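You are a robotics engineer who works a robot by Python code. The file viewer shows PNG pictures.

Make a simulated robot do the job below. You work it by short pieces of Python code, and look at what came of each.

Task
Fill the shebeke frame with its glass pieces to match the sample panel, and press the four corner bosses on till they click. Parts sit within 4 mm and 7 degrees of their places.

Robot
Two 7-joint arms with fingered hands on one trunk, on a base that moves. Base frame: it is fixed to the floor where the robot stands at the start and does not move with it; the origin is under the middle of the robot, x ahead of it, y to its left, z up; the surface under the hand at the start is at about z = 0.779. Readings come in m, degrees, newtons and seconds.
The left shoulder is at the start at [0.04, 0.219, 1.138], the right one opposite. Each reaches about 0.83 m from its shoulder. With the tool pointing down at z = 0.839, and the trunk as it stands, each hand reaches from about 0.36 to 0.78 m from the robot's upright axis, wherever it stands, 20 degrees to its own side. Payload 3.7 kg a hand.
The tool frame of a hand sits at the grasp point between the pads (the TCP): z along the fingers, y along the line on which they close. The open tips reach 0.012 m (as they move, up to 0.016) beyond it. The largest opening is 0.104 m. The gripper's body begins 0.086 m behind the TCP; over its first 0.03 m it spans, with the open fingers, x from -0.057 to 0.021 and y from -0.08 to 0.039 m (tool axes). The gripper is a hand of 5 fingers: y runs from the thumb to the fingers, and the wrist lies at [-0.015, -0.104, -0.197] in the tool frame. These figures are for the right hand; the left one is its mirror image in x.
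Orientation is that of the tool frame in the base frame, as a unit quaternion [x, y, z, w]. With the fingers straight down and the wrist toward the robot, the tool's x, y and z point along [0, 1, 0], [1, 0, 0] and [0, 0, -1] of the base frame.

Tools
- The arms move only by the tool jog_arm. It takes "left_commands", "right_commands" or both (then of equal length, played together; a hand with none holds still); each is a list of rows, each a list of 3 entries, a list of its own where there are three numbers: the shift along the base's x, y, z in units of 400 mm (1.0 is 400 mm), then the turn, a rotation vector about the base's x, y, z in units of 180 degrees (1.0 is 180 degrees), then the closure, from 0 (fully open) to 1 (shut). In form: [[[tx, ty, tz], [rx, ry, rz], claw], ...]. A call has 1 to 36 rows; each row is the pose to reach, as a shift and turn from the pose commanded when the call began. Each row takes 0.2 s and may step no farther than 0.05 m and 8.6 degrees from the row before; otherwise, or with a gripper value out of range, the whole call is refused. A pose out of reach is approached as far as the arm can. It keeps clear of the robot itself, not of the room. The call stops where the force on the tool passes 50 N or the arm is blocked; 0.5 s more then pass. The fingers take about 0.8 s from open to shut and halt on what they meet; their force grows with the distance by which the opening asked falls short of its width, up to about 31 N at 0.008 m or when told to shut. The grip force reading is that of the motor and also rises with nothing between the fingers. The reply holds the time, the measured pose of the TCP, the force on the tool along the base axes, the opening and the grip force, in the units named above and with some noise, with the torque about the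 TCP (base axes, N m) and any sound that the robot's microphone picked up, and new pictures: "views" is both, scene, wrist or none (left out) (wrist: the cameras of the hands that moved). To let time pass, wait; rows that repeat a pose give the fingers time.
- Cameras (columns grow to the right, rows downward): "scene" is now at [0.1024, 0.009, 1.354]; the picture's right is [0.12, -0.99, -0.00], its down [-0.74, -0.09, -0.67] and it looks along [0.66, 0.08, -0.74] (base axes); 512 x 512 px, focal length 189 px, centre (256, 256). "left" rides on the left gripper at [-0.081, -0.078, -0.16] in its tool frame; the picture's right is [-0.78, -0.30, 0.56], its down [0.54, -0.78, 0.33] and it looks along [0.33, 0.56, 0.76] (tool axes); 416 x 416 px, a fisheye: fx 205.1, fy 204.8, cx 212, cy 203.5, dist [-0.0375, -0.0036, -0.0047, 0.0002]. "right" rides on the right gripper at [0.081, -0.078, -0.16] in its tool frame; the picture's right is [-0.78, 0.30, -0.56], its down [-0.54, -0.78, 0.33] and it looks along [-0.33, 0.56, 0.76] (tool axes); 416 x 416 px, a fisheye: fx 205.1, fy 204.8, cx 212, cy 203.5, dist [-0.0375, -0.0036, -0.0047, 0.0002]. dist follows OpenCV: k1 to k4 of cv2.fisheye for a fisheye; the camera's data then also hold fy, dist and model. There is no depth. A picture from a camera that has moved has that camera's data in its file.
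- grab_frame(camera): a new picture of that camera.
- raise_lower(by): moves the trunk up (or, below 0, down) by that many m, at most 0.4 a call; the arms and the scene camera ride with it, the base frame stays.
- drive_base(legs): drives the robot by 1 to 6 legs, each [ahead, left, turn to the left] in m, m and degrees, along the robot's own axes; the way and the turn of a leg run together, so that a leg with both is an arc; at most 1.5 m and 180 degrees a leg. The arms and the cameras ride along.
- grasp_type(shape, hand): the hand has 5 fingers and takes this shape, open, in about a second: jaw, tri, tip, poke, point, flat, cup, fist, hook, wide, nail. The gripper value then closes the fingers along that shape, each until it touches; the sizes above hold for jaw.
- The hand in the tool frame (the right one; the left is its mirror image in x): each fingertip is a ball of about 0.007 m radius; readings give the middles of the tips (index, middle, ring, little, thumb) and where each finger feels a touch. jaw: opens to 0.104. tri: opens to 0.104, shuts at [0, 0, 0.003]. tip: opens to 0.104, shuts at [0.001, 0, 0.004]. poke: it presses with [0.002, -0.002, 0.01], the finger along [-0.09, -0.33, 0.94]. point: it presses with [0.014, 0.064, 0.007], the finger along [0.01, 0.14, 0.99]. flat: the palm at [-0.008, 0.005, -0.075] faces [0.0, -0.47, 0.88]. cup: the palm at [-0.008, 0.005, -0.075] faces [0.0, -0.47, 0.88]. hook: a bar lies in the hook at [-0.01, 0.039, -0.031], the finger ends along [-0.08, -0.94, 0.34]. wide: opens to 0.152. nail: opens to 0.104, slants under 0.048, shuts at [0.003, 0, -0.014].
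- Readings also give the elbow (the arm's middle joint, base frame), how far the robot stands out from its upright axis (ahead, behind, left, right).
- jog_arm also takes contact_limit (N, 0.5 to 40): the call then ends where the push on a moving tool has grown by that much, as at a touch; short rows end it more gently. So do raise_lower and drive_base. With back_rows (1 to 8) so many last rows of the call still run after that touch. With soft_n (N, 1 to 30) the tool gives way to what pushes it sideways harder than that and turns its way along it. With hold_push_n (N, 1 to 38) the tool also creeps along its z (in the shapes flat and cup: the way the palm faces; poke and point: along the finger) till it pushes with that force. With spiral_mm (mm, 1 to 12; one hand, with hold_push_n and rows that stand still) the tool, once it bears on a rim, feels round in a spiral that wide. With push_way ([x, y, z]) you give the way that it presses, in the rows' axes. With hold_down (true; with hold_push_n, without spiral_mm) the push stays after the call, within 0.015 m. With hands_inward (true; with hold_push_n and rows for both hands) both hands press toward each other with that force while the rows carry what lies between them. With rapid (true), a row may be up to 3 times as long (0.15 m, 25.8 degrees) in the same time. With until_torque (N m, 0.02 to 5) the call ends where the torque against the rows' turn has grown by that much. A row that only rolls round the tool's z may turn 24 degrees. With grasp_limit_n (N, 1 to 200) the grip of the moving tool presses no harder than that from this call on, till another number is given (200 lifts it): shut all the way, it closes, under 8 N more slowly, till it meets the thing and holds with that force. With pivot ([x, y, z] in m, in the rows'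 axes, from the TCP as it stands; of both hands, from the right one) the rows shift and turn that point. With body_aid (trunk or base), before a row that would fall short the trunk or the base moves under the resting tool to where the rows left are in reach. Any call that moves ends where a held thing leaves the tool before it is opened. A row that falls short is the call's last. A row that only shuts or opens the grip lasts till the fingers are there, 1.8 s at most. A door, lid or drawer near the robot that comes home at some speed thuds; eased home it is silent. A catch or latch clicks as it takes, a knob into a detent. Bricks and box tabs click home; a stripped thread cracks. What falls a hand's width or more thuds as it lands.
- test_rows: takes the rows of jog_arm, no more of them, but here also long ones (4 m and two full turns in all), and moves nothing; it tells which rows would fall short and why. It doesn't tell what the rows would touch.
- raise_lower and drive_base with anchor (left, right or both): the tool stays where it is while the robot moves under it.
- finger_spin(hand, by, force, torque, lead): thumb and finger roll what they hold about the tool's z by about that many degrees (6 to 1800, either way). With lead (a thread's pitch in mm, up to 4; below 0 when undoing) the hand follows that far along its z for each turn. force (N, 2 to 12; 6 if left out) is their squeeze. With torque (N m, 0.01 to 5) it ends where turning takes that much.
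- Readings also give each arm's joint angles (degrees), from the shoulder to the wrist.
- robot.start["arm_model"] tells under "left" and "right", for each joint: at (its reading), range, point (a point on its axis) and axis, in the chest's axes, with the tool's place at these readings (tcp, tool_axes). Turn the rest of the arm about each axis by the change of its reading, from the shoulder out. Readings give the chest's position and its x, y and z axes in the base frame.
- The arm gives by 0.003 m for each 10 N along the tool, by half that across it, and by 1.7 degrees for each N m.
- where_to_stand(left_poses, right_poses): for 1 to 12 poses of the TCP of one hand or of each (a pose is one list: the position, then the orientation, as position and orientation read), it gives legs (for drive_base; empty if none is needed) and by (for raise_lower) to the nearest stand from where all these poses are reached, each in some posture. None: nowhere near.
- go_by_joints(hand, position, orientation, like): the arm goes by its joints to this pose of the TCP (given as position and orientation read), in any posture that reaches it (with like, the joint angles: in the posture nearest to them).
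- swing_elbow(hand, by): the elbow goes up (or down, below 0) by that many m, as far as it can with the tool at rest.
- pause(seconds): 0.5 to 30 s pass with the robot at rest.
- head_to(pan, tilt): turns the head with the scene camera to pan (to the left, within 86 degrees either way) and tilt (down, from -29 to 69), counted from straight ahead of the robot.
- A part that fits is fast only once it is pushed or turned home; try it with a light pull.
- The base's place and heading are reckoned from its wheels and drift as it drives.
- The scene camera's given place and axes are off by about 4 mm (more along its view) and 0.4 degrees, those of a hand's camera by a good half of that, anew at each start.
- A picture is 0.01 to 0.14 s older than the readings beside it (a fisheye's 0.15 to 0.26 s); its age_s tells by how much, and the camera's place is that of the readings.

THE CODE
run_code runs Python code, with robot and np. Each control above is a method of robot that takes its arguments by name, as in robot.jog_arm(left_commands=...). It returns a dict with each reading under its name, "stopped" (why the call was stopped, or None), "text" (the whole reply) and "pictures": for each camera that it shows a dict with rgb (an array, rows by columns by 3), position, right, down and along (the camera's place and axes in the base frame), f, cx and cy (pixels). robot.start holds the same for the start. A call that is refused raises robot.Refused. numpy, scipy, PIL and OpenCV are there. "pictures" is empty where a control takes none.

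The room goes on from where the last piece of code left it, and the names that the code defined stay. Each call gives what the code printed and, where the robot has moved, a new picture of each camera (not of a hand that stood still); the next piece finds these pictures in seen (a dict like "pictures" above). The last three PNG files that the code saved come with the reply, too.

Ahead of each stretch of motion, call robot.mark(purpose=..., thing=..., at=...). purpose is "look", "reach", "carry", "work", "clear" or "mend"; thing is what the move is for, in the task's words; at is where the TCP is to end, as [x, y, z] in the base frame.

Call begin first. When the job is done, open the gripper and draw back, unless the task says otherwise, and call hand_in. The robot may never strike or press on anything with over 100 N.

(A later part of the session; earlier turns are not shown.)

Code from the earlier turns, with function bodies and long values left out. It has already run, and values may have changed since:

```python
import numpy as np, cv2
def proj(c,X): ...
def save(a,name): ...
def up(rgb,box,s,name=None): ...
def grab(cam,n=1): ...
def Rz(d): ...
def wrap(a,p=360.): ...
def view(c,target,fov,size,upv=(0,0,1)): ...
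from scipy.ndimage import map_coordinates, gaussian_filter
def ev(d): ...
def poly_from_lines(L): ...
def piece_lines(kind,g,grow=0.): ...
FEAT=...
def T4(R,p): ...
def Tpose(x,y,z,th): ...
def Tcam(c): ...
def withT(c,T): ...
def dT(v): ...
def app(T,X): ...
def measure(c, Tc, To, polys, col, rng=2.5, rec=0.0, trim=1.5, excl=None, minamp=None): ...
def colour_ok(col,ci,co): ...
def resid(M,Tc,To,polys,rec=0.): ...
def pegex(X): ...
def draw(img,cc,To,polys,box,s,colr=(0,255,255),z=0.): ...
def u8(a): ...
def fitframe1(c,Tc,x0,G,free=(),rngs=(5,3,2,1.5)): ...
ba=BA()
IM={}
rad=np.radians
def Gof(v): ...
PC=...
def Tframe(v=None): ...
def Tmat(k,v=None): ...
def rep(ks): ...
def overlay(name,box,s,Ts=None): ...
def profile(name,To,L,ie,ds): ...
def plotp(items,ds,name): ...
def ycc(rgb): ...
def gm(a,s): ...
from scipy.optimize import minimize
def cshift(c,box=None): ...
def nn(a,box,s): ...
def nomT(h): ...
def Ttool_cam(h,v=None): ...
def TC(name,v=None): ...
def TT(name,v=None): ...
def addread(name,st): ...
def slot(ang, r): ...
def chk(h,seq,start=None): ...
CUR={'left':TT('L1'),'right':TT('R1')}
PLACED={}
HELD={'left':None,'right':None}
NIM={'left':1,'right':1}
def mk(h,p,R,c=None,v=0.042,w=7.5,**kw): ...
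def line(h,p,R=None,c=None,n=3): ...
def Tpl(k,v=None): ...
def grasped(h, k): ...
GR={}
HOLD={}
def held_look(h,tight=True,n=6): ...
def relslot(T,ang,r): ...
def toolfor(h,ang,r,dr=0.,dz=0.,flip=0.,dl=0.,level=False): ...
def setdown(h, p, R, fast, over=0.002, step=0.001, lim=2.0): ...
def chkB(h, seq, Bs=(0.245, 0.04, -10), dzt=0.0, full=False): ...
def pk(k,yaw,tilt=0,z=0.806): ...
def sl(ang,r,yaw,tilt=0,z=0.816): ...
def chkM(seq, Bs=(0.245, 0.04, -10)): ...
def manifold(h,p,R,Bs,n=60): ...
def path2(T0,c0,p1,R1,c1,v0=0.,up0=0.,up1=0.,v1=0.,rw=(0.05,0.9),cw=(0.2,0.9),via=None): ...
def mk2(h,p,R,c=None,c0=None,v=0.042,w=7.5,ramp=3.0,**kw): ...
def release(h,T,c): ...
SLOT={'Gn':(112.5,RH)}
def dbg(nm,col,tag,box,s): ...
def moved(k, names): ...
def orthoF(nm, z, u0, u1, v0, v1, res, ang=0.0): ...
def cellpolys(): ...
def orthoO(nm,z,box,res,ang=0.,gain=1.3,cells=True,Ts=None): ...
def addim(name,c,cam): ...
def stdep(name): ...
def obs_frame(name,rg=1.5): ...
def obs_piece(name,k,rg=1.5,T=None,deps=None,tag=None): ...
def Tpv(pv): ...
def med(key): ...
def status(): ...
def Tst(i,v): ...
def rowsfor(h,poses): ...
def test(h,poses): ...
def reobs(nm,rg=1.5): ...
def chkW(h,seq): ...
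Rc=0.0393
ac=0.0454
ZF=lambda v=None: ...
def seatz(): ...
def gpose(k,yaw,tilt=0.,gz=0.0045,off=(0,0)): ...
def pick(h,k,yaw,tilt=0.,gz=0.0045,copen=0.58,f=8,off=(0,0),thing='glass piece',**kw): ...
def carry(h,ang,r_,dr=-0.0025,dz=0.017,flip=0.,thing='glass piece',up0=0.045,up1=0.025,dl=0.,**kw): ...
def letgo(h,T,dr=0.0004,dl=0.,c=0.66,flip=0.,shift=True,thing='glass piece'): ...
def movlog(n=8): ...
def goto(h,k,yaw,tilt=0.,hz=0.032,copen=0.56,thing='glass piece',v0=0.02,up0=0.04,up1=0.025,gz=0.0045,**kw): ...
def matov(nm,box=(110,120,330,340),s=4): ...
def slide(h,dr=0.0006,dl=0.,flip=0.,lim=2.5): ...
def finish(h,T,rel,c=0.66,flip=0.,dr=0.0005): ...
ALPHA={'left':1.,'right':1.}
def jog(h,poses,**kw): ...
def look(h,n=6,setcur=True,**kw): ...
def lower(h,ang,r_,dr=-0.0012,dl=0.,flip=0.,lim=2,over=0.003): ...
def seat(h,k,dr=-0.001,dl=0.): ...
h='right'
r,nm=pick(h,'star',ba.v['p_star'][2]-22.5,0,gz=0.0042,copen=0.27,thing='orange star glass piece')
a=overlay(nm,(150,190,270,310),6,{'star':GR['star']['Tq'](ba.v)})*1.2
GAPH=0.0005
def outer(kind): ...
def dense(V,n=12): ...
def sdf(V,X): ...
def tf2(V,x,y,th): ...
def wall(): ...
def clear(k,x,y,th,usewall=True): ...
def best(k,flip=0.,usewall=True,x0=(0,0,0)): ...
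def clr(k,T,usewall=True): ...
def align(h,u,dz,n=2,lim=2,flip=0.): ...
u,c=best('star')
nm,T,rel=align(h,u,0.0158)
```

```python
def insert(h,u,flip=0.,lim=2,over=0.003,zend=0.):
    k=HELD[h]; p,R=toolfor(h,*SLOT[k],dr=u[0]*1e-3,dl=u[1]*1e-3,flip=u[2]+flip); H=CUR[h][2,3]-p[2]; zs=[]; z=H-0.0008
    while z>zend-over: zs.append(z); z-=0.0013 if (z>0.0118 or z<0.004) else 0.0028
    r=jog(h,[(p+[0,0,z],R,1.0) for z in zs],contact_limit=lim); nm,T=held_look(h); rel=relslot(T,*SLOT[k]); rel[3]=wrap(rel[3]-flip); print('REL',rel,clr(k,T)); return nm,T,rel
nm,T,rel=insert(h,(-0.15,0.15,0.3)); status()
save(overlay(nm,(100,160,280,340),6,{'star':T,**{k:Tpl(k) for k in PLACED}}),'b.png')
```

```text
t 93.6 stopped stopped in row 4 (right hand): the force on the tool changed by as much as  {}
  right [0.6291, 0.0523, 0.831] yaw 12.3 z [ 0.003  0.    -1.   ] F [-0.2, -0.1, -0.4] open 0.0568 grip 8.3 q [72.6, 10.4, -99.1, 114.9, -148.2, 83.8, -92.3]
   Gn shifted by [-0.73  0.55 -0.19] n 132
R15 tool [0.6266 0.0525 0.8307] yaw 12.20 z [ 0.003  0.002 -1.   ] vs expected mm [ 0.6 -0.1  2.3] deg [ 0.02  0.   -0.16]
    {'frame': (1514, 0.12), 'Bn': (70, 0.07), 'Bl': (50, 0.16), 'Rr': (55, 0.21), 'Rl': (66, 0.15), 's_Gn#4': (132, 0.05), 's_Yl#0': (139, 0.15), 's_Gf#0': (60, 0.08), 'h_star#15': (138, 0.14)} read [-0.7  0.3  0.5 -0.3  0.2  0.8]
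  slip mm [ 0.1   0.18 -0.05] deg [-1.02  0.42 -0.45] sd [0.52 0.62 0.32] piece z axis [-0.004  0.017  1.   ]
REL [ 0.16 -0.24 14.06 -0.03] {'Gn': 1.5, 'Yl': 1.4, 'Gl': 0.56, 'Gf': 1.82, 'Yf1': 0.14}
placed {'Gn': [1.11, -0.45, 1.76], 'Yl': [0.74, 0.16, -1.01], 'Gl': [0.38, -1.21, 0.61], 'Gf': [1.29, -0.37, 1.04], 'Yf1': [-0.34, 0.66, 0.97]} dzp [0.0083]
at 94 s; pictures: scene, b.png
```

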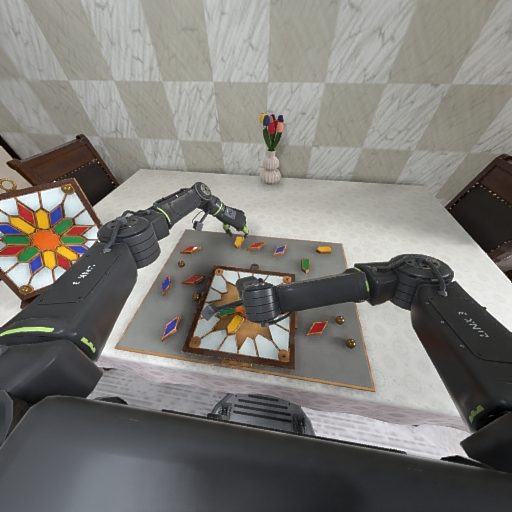

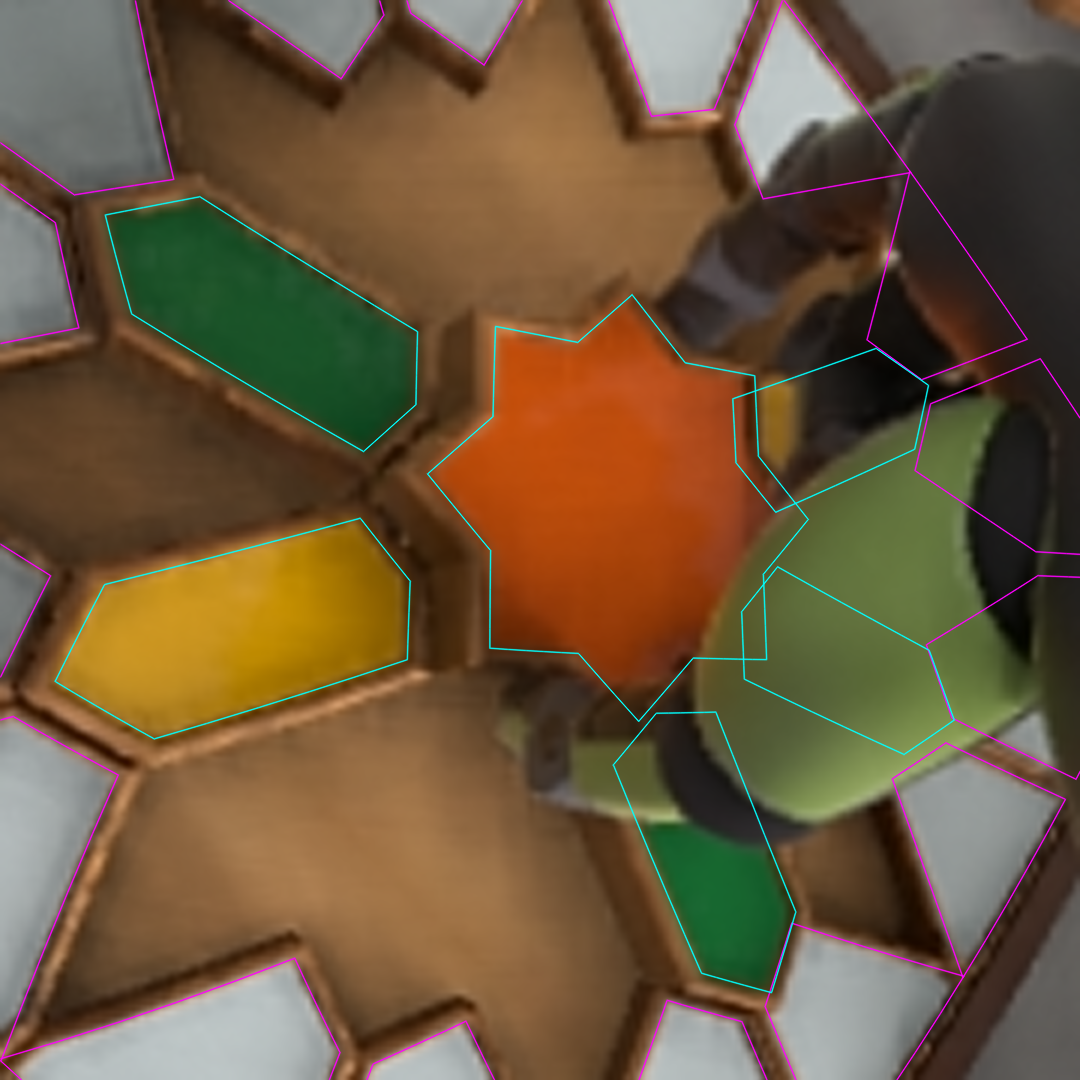

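```python
print(best('star'))
nm,T,rel=insert(h,(-0.15,0.65,0.3),lim=3); status()
save(overlay(nm,(100,160,280,340),6,{'star':T,**{k:Tpl(k) for k in PLACED}}),'b.png')
```

```text
(array([-0.02596841,  0.27920406,  0.45025714]), {'Gn': 0.87, 'Yl': 0.98, 'Gl': 0.96, 'Gf': 1.95, 'Yf1': 0.88})
t 95.2 stopped stopped in row 6 (right hand): the force on the tool changed by as much as  {}
  right [0.6284, 0.0534, 0.8264] yaw 12.8 z [ 0.003  0.    -1.   ] F [0.4, -2.1, -0.1] open 0.0568 grip 7.8 q [72.4, 10.4, -99.6, 114.6, -148.5, 83.1, -92.5]
   Gn shifted by [-0.71  0.33 -1.71] n 134
   Yl shifted by [-0.8   0.47  1.01] n 144
R16 tool [0.6261 0.0527 0.8265] yaw 12.71 z [ 0.002  0.002 -1.   ] vs expected mm [ 0.3 -0.3  7.6] deg [-0.01  0.07  0.18]
    {'frame': (1569, 0.12), 'Bn': (67, 0.06), 'Bl': (50, 0.13), 'Rr': (55, 0.25), 'Rl': (61, 0.08), 's_Gn#5': (134, 0.06), 's_Yl#1': (144, 0.07), 's_Gf#0': (60, 0.07), 'h_star#16': (140, 0.13)} read [-1.5  0.3  0.1  0.1  0.2  0.3]
  slip mm [-0.17 -0.95  0.11] deg [ 4.49 -1.26 -0.28] sd [0.45 0.51 0.32] piece z axis [ 0.029 -0.078  0.997]
REL [-0.38 -0.92 10.01  0.59] {'Gn': 2.91, 'Yl': 2.45, 'Gl': -0.27, 'Gf': 0.82, 'Yf1': -0.25}
placed {'Gn': [1.58, 0.16, 0.04], 'Yl': [1.66, 0.19, 0.0], 'Gl': [0.38, -1.21, 0.61], 'Gf': [1.29, -0.37, 1.02], 'Yf1': [-0.34, 0.66, 0.97]} dzp [0.0083]
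at 95 s; pictures: scene, right, b.png
```

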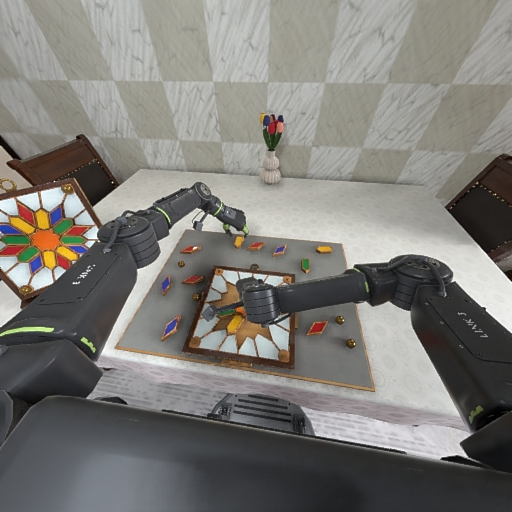

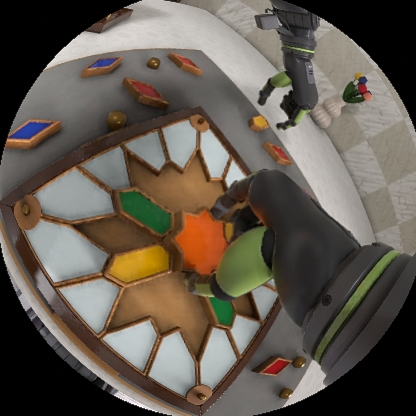

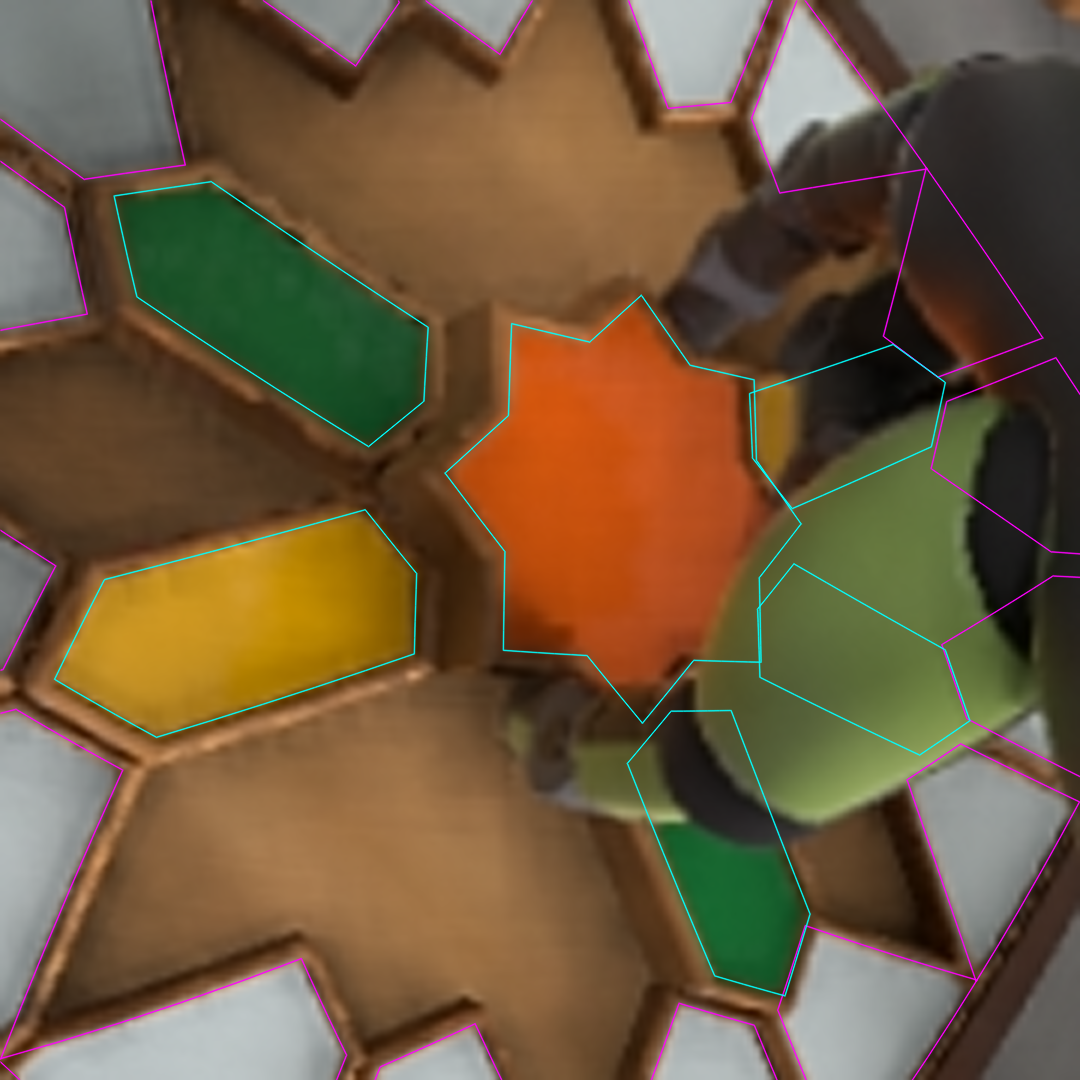

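```python
def ovouter(nm,box,s,Ts,gain=1.5,bottom=()):
    c=IM[nm]; im=u8(up(c['rgb'],box,s)*gain); cc=withT(c,TC(nm))
    for k,T in Ts.items():
        draw(im,cc,T,[outer(PC[k][0])],box,s,(0,255,255))
        if k in bottom: draw(im,cc,T,[outer(PC[k][0])],box,s,(255,0,255),z=-0.014)
    return im
def Tin(nm):
    return {b['k']:b['T'](ba.v) for key,b in ba.blocks.items() if key[0]==nm and 'T' in b}
bx=(140,195,235,295)
save(np.hstack([u8(up(IM['R15']['rgb'],bx,8)*1.7),ovouter('R15',bx,8,Tin('R15'),1.7,('star',))]),'a.png')
save(np.hstack([ovouter('R12',(155,195,250,295),8,Tin('R12'),1.4,('star',)),ovouter('R12',(90,140,185,240),8,Tin('R12'),1.4,('Gr',))]),'b.png')
# silhouette fit against the grey mat
def sil(nm,k,T,L0):
    c=IM[nm]; cc=withT(c,TC(nm)); F=gaussian_filter(c['rgb'][...,0]-c['rgb'][...,2],0.4); V=poly_from_lines(L0); oc=app(np.linalg.inv(T),cc['position']); out=[]
    ds=np.arange(-0.002,0.016,0.0001)
    for ie,(a,d) in enumerate(L0):
        p,q=V[ie],V[(ie+1)%len(V)]; n=ev(a); tn=(n@oc[:2]-d)/oc[2]
        X=p+(q-p)*np.linspace(.3,.7,10)[:,None]; X=X[:,None]+n*ds[None,:,None]
        u=proj(cc,app(T,np.concatenate([X,np.zeros(X.shape[:2]+(1,))],-1))); pr=map_coordinates(F,[u[...,1],u[...,0]],order=1).mean(0)
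        g=-np.gradient(gaussian_filter(pr,4)); g[ds<0.0015]=0; out.append((round(float(tn),2),round(float(ds[g.argmax()]+d)*1e3,1)))
    return sorted(out)
g=Gof(ba.v)
for nm_ in ('R10','R11'):
    for k in ('star','Gr','Br'):
        if (nm_,k) in ba.blocks: print(nm_,k,sil(nm_,k,ba.blocks[(nm_,k)]['T'](ba.v),piece_lines(PC[k][0],g)))
print(g)
```

```text
R10 star [(-0.6, 26.4), (-0.6, 27.3), (-0.58, 26.4), (-0.58, 27.0), (-0.33, 27.8), (-0.33, 28.3), (-0.29, 26.4), (-0.29, 26.7), (0.06, 28.7), (0.06, 28.9), (0.1, 26.4), (0.1, 26.4), (0.35, 26.4), (0.35, 26.4), (0.36, 26.4), (0.36, 26.4)]
R10 Gr [(-0.49, 28.7), (-0.46, 28.5), (-0.1, 15.5), (-0.01, 14.8), (0.14, 26.5), (0.2, 26.2)]
R10 Br [(-0.32, 16.2), (-0.08, 16.2), (-0.04, 16.5), (0.2, 16.4)]
R11 star [(-0.61, 26.4), (-0.61, 26.9), (-0.6, 26.4), (-0.6, 27.0), (-0.33, 28.0), (-0.33, 28.0), (-0.31, 26.4), (-0.31, 26.4), (0.07, 28.8), (0.07, 28.9), (0.09, 26.4), (0.09, 26.4), (0.36, 26.4), (0.36, 26.4), (0.37, 26.4), (0.37, 26.4)]
R11 Gr [(-0.51, 28.6), (-0.48, 28.3), (-0.09, 15.4), (-0.02, 14.8), (0.16, 26.7), (0.21, 26.0)]
R11 Br [(-0.32, 16.2), (-0.08, 16.2), (-0.04, 16.4), (0.2, 16.3)]
{'f_d1': np.float64(0.050746861972095665), 'f_d2': np.float64(0.07235547375348374), 'f_w': np.float64(0.0029155014309077314), 'f_H': np.float64(0.13306345254594495), 'h_w': np.float64(0.011368228678339358), 'h_t': np.float64(0.0218612283517317), 'h_b': np.float64(0.02470406419265822), 'r_w': np.float64(0.012329437533816648), 's_w': np.float64(0.024869029824031618)}
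at 95 s; pictures: a.png, b.png
```

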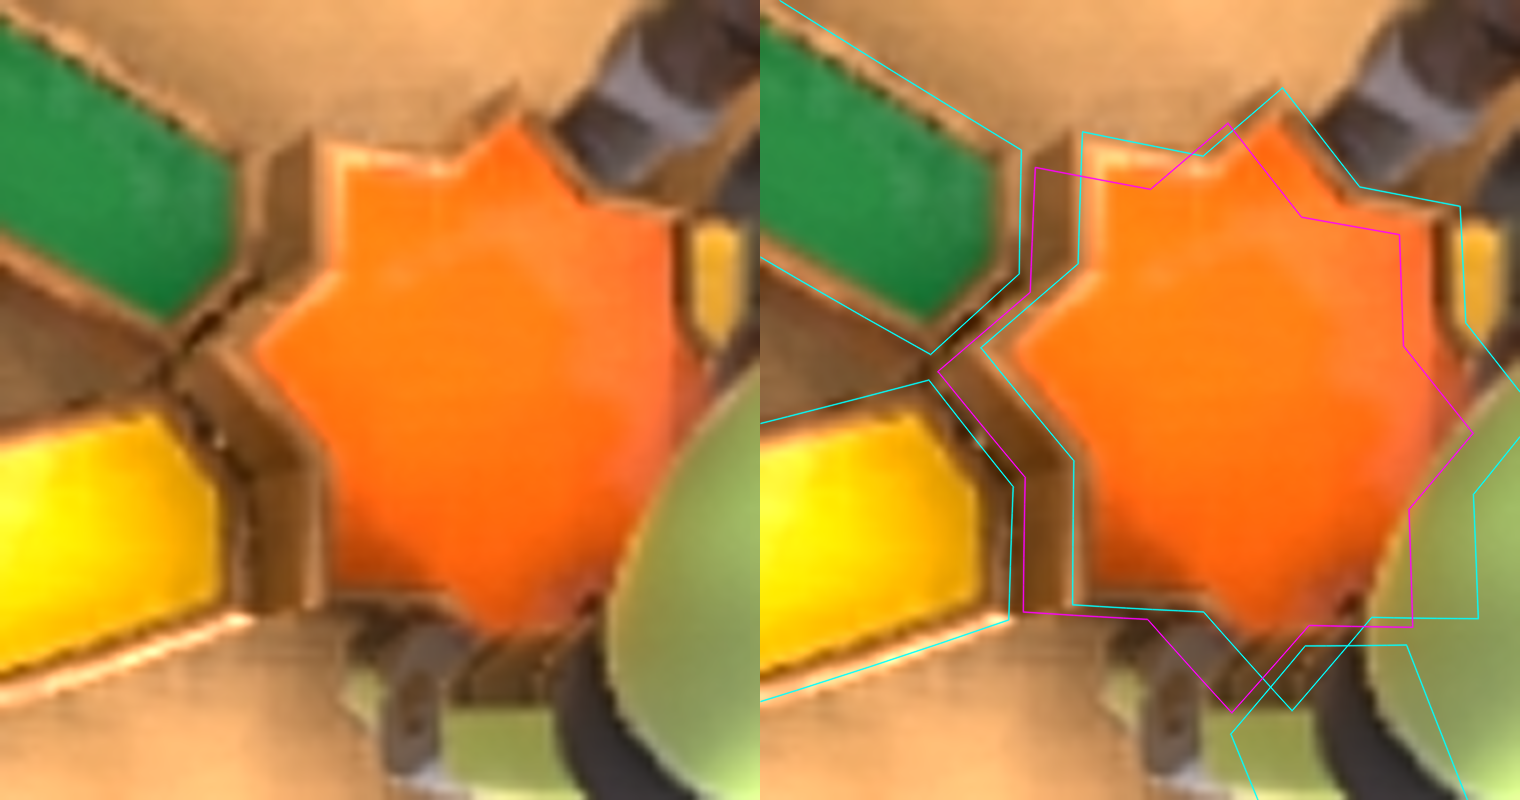

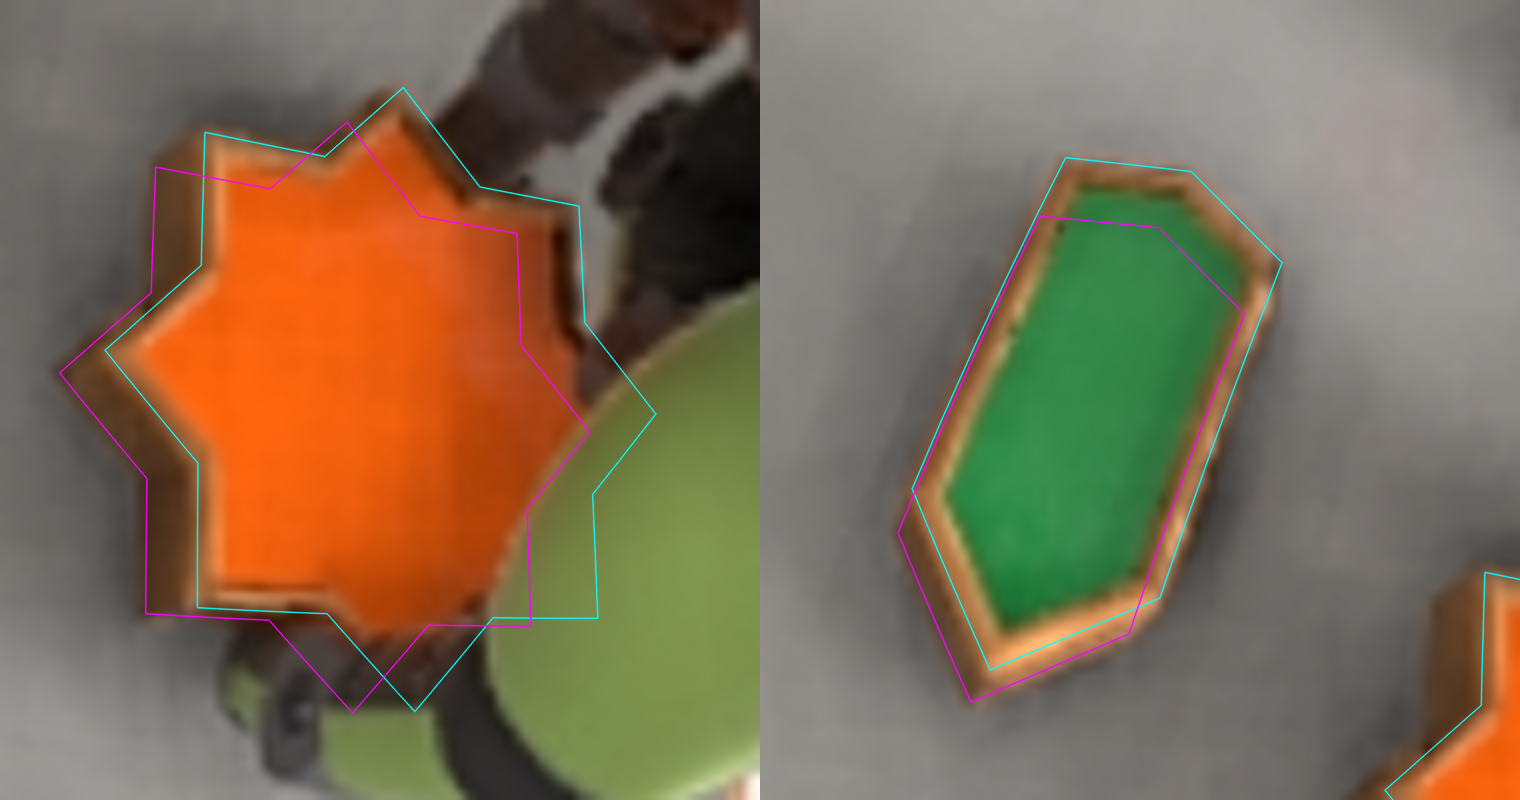

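```python
C=CUR[h].copy(); sa=slot(45,0)[1]; p=C[:3,3]+np.r_[-0.0008*ev(sa+90)+0.0002*ev(sa),0]; R=Rz(-0.4)@C[:3,:3]
zs=[0.0,0.0015,0.0035,0.0055,0.007,0.0082,0.0094,0.0106,0.0118,0.013]
r=jog(h,[(p-[0,0,z],R,1.0) for z in zs],contact_limit=4.5)
nm,T=held_look(h); print('REL',relslot(T,45,0),clr('star',T)); status(); print(r['right_touch'])
bx=(140,195,255,305); save(ovouter(nm,bx,8,Tin(nm),1.6),'a.png')
```

```text
t 96.9 stopped stopped in row 6 (right hand): the force on the tool changed by as much as  {}
  right [0.6295, 0.0525, 0.8246] yaw 12.3 z [ 0.003  0.    -1.   ] F [1.3, -1.9, 1.0] open 0.0565 grip 7.6 q [72.1, 10.2, -99.9, 114.2, -148.8, 83.2, -92.1]
R17 tool [0.6267 0.0526 0.8233] yaw 12.19 z [ 0.001  0.001 -1.   ] vs expected mm [0.  0.3 5.1] deg [-0.06  0.07 -0.06]
    {'frame': (1524, 0.12), 'Bn': (62, 0.06), 'Bl': (51, 0.14), 'Rr': (56, 0.25), 'Rl': (66, 0.13), 'Rf': (35, 0.14), 's_Gn#5': (139, 0.06), 's_Yl#1': (147, 0.1), 's_Gf#0': (63, 0.11), 'h_star#17': (100, 0.23)} read [-0.6 -0.   1.4  0.4  0.   0.8]
  slip mm [-0.19 -1.28  0.16] deg [ 7.05 -1.41 -1.11] sd [0.67 0.61 0.44] piece z axis [ 0.051 -0.116  0.992]
REL [-0.07 -1.76  6.89 -0.82] {'Gn': 3.05, 'Yl': 3.52, 'Gl': -0.79, 'Gf': 0.78, 'Yf1': -1.61}
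placed {'Gn': [1.58, 0.16, 0.09], 'Yl': [1.58, 0.12, 0.15], 'Gl': [0.37, -1.22, 0.6], 'Gf': [1.29, -0.38, 0.99], 'Yf1': [-0.34, 0.66, 0.97]} dzp [0.0083]
[[0.0009, 0.0325, 0.0038], None, None, None, [0.0, -0.0303, 0.0027]]
at 97 s; pictures: scene, a.png
```

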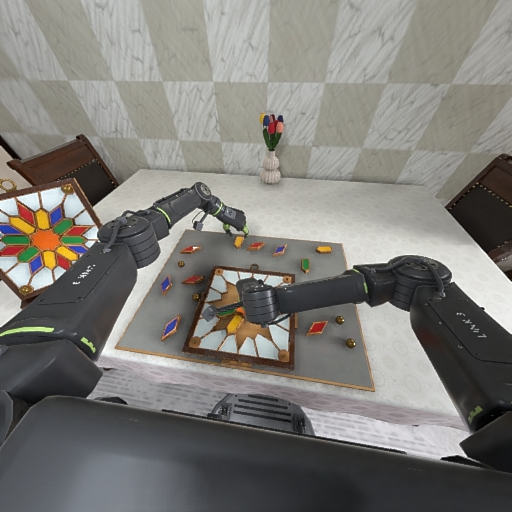

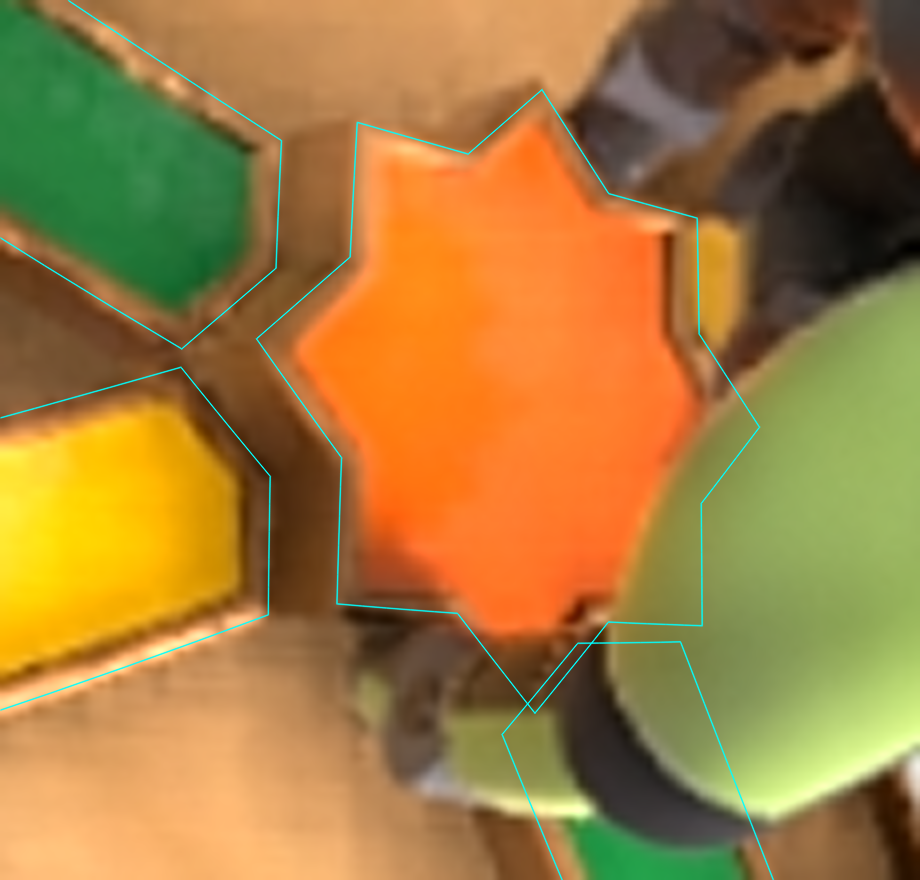

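```python
def freefit(nm,k,hv,T):
    ba.prior[hv]=(np.zeros(6),np.array([.003,.003,.002,rad(15),rad(15),rad(5)]))
    b=ba.blocks[(nm,hv)]; deps=b['deps']
    for rg in (4,3,2,1.5):
        obs_piece(nm,k,rg,T=T,deps=deps,tag=hv); ba.solve([hv],it=4,cov=True)
    Tp=T(ba.v); print(nm,'slip',(ba.v[hv][:3]*1e3).round(2),np.degrees(ba.v[hv][3:]).round(2),'sd',(ba.sd[hv][:3]*1e3).round(2),np.degrees(ba.sd[hv][3:]).round(2),len(ba.blocks[(nm,hv)]['M']),round(med((nm,hv)),2),'z',Tp[:3,2].round(3),relslot(Tp,*SLOT[k]))
    return Tp
for i in (15,16,17):
    nm_='R%d'%i; hv='h_star#%d'%i; Tp=freefit(nm_,'star',hv,ba.blocks[(nm_,hv)]['T'])
    V=outer('star'); Xb=app(Tp,np.c_[V,np.full(16,-0.014)]); f=ba.v['frame']
    print('   bottom tips over the floor (angle, radius, height):',[(int(round(np.degrees(np.arctan2(x[1]-f[1],x[0]-f[0])))),round(float(np.hypot(x[0]-f[0],x[1]-f[1])*1e3),1),round(float((x[2]-ZF()+0.014)*1e3),1)) for x in Xb[1::2]])
save(np.hstack([u8(up(IM['R17']['rgb'],(140,195,255,305),7)*1.9),ovouter('R17',(140,195,255,305),7,Tin('R17'),1.9,('star',))]),'a.png')
cl=grab('left',8); cs=grab('scene',8)
save(np.hstack([view(cl,np.r_[ba.v['frame'][:2],0.82],30,700),view(cs,np.r_[ba.v['frame'][:2],0.82],25,700)])*1.3,'b.png')
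```

```text
R15 slip [ 0.19  0.07 -0.28] [-1.4   0.47 -0.46] sd [0.24 0.43 0.81] [0.54 0.67 0.26] 138 0.16 z [-0.007  0.023  1.   ] [ 0.24 -0.38 13.83 -0.07]
   bottom tips over the floor (angle, radius, height): [(33, 38.7, 13.6), (78, 38.2, 13.0), (124, 37.9, 13.0), (170, 38.0, 13.4), (-145, 38.5, 14.1), (-100, 39.0, 14.6), (-56, 39.3, 14.7), (-11, 39.2, 14.2)]
R16 slip [-0.22 -0.73  0.26] [ 5.21 -1.63 -0.14] sd [0.21 0.39 0.68] [0.45 0.52 0.26] 142 0.12 z [ 0.031 -0.092  0.995] [-0.42 -0.72 10.16  0.68]
   bottom tips over the floor (angle, radius, height): [(36, 38.5, 11.3), (81, 38.8, 13.5), (125, 39.0, 13.8), (170, 39.0, 12.0), (-146, 38.6, 9.2), (-101, 38.1, 6.9), (-55, 37.8, 6.6), (-9, 38.1, 8.4)]
R17 slip [ 0.13 -1.63 -1.38] [11.15 -4.85  0.57] sd [0.2  0.39 0.66] [0.35 0.45 0.25] 150 0.15 z [ 0.044 -0.207  0.977] [ 0.25 -2.11  5.35  0.46]
   bottom tips over the floor (angle, radius, height): [(36, 39.8, 8.9), (79, 39.3, 13.3), (124, 38.5, 13.2), (169, 37.9, 8.7), (-146, 37.1, 2.4), (-99, 36.4, -1.9), (-52, 37.3, -1.9), (-7, 39.1, 2.6)]
at 97 s; pictures: a.png, b.png
```

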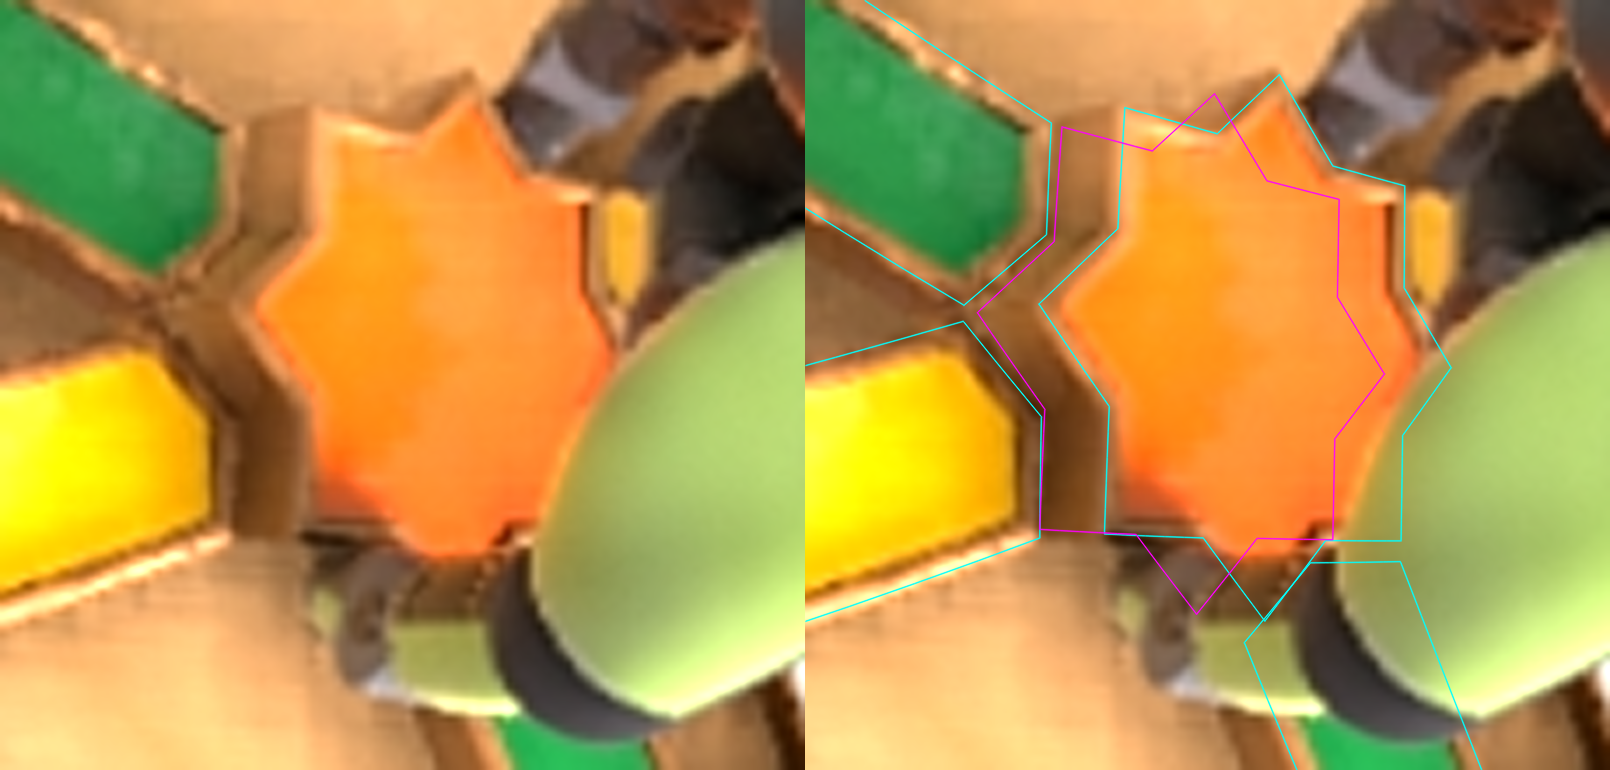

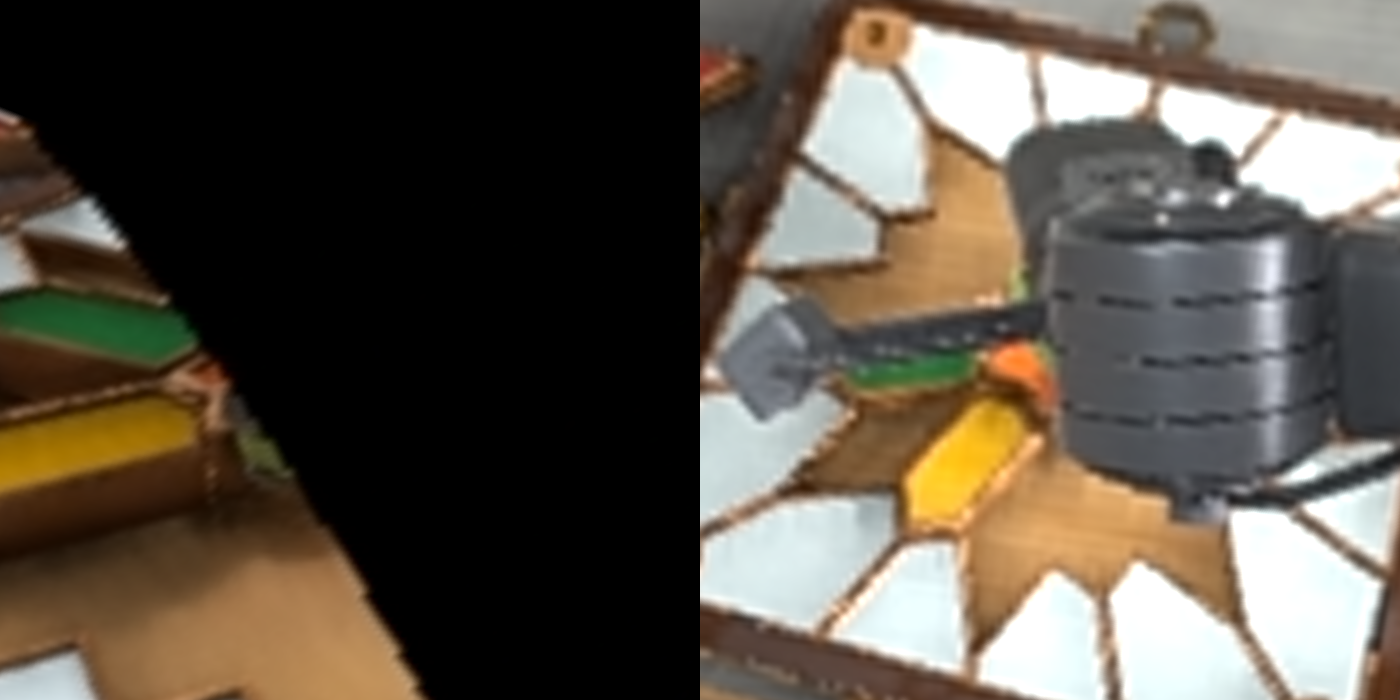

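```python
robot.mark(purpose='mend',thing='orange star glass piece',at=[float(x) for x in CUR[h][:3,3]-[0,0.002,0.006]])
C=CUR[h].copy(); R=C[:3,:3]; d=np.r_[ev(-80),0]; p=C[:3,3]
ps=[(p+d*0.001+[0,0,0.001],R,1.0),(p+d*0.0022+[0,0,0.001],R,1.0)]+[(p+d*0.0022-[0,0,z],R,1.0) for z in (0,0.0015,0.003,0.0045,0.0058,0.007,0.008,0.009)]
r=jog(h,ps,contact_limit=4.5)
def held_free(h,x0=None):
    k=HELD[h]; g=GR[k]; prev=[x for x in ba.v if x.startswith('h_%s#'%k)][-1]; hv='h_%s#%d'%(k,NIM[h]+1)
    ba.var(hv,np.zeros(6),[.003,.003,.001,rad(15),rad(15),rad(5)]); box={}
    def ex(nm):
        T=lambda v:TC(nm,v)@np.linalg.inv(TC(g['nm'],v))@g['Tq'](v)@dT(v[hv]); box['T']=T; res=[]
        for f_ in (0,0.5,1):
            ba.v[hv][:]=ba.v[prev]*f_
            for rg in (4,3,2,1.5):
                obs_piece(nm,k,rg,T=T,deps=[hv,g['qv'],'ztop','c_'+g['nm']],tag=hv)
                if (nm,hv) in ba.blocks: ba.solve([hv],it=3)
            if (nm,hv) in ba.blocks: res.append((np.sum(np.abs(ba.blocks[(nm,hv)]['f'](ba.v))<0.3),ba.v[hv].copy()))
        ba.v[hv][:]=max(res,key=lambda x:x[0])[1]; obs_piece(nm,k,1.5,T=T,deps=[hv,g['qv'],'ztop','c_'+g['nm']],tag=hv)
    nm=look(h,extra=ex); T=box['T'](ba.v); HOLD[h]=np.linalg.inv(TT(nm))@T
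    print('  slip mm',(ba.v[hv][:3]*1e3).round(2),'deg',np.degrees(ba.v[hv][3:]).round(2),'piece z axis',T[:3,2].round(3),'REL',relslot(T,*SLOT[k]))
    return nm,T
nm,T=held_free(h); status()
save(np.hstack([u8(up(IM[nm]['rgb'],(140,195,255,305),7)*1.7),ovouter(nm,(140,195,255,305),7,Tin(nm),1.7)]),'a.png')
```

```text
t 99.7 stopped stopped in row 10 (right hand): the force on the tool changed by as much as {}
  right [0.6297, 0.0504, 0.8182] yaw 12.2 z [ 0.002 -0.001 -1.   ] F [0.3, 1.7, 1.4] open 0.0566 grip 8.0 q [71.5, 10.5, -100.7, 113.7, -149.8, 82.3, -91.9]
R18 tool [0.6272 0.051  0.816 ] yaw 12.18 z [ 0.001 -0.    -1.   ] vs expected mm [0.1 0.7 1.7] deg [-0.07  0.01 -0.03]
    {'frame': (1571, 0.13), 'Bn': (53, 0.06), 'Bl': (51, 0.16), 'Rr': (56, 0.2), 'Rl': (68, 0.11), 'Rf': (36, 0.17), 's_Gn#5': (144, 0.06), 's_Yl#1': (152, 0.06), 's_Gf#0': (66, 0.09), 'h_star#18': (143, 0.12)} read [-0.1  0.4  2.3 -0.   0.1  0.1]
  slip mm [ 0.62  0.3  -0.28] deg [-0.19 -0.46 -0.23] piece z axis [-0.006 -0.002  1.   ] REL [ 0.3  -1.67 -0.85  0.16]
placed {'Gn': [1.57, 0.18, 0.08], 'Yl': [1.61, 0.14, 0.13], 'Gl': [0.38, -1.22, 0.6], 'Gf': [1.29, -0.37, 0.99], 'Yf1': [-0.34, 0.66, 0.97]} dzp [0.0083]
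at 100 s; pictures: scene, right, a.png
```

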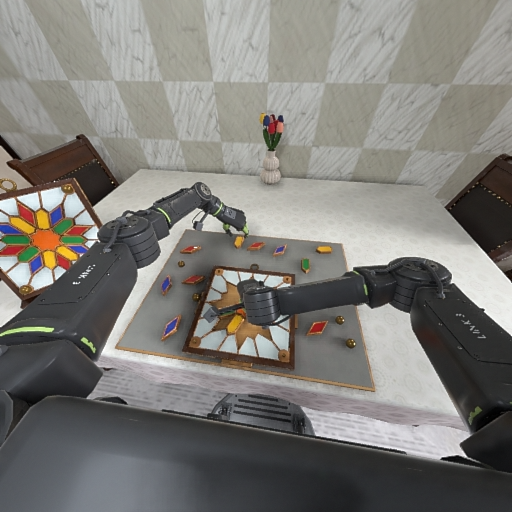

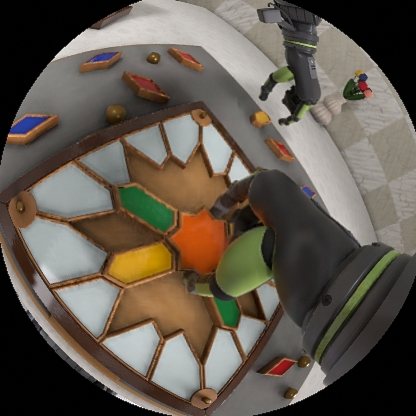

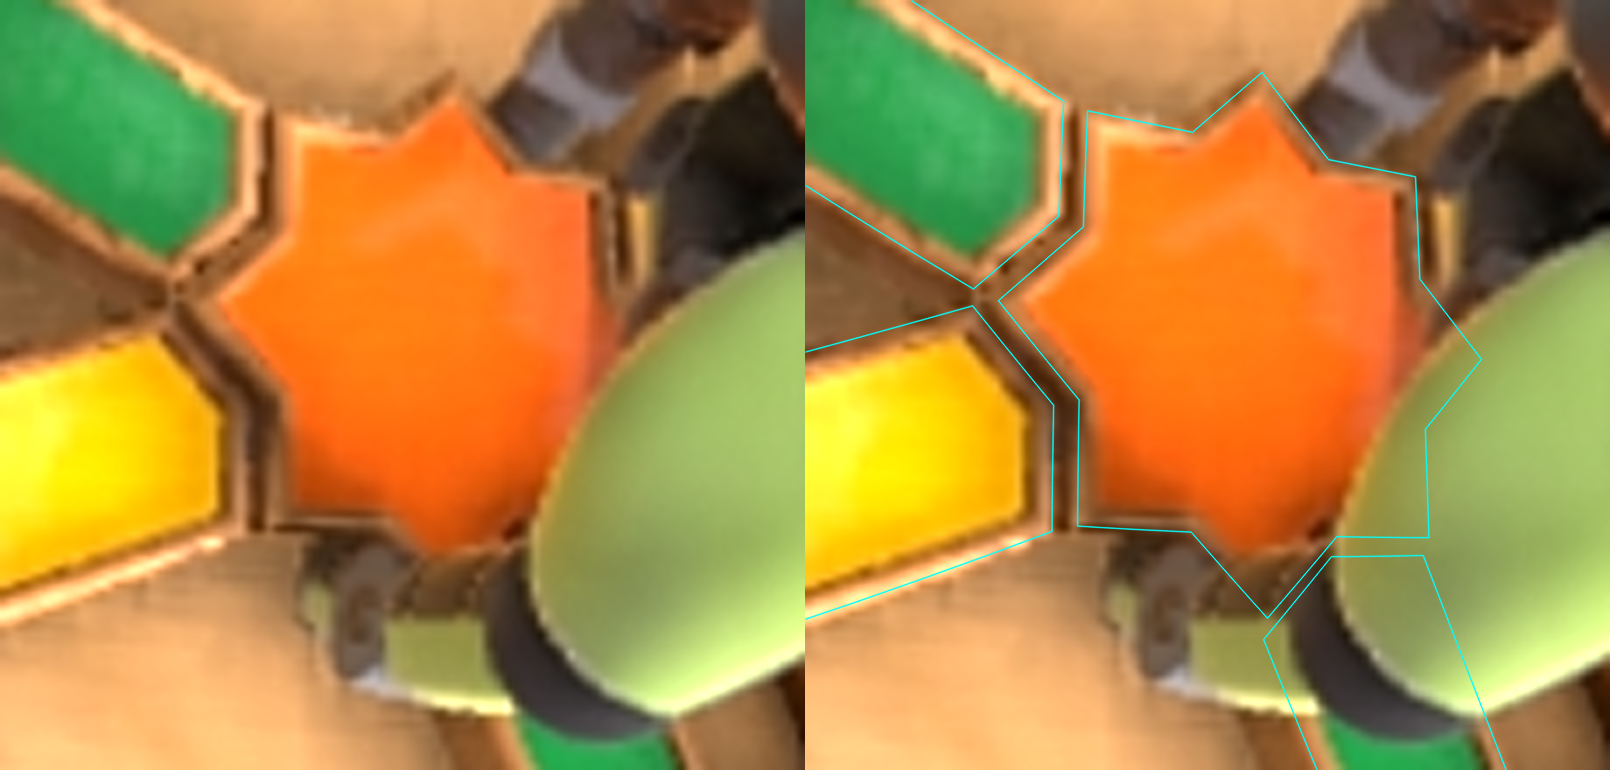

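```python
robot.mark(purpose='carry',thing='orange star glass piece',at=[float(x) for x in CUR[h][:3,3]])
p,R=toolfor(h,45,0.,dr=-0.0,dl=-0.0005); p[2]=CUR[h][2,3]+0.0005
release(h,T,0.34); r=jog(h,[(p,R,1.0),(p,R,0.34)]); nm=look(h); status()
a=np.hstack([u8(up(IM[nm]['rgb'],(140,195,255,305),7)*1.7),ovouter(nm,(140,195,255,305),7,Tin(nm),1.7)]); save(a,'a.png')
```

```text
t 101.1 stopped None {}
  right [0.6295, 0.0512, 0.8169] yaw 12.3 z [ 0.003  0.    -1.   ] F [-0.5, -0.3, 0.0] open 0.0684 grip 0.0 q [71.6, 10.5, -100.7, 113.9, -149.7, 82.5, -91.8]
R19 tool [0.626  0.0513 0.8166] yaw 12.21 z [ 0.001  0.    -1.   ] vs expected mm [-0.3 -0.5  0.1] deg [0.01 0.01 0.19]
    {'frame': (1556, 0.12), 'Bn': (55, 0.08), 'Bl': (49, 0.13), 'Rr': (56, 0.25), 'Rl': (65, 0.15), 'Rf': (37, 0.16), 's_Gn#5': (141, 0.06), 's_Yl#1': (151, 0.08), 's_Gf#0': (57, 0.13), 's_star#0': (150, 0.1)} read [-0.4 -0.7  0.3  0.4 -0.1  0.7]
placed {'Gn': [1.55, 0.19, 0.06], 'Yl': [1.6, 0.15, 0.11], 'Gl': [0.38, -1.22, 0.6], 'Gf': [1.31, -0.37, 0.98], 'Yf1': [-0.35, 0.66, 0.97], 'star': [-0.62, -0.28, 0.39]} dzp [0.0083]
at 101 s; pictures: scene, right, a.png
```

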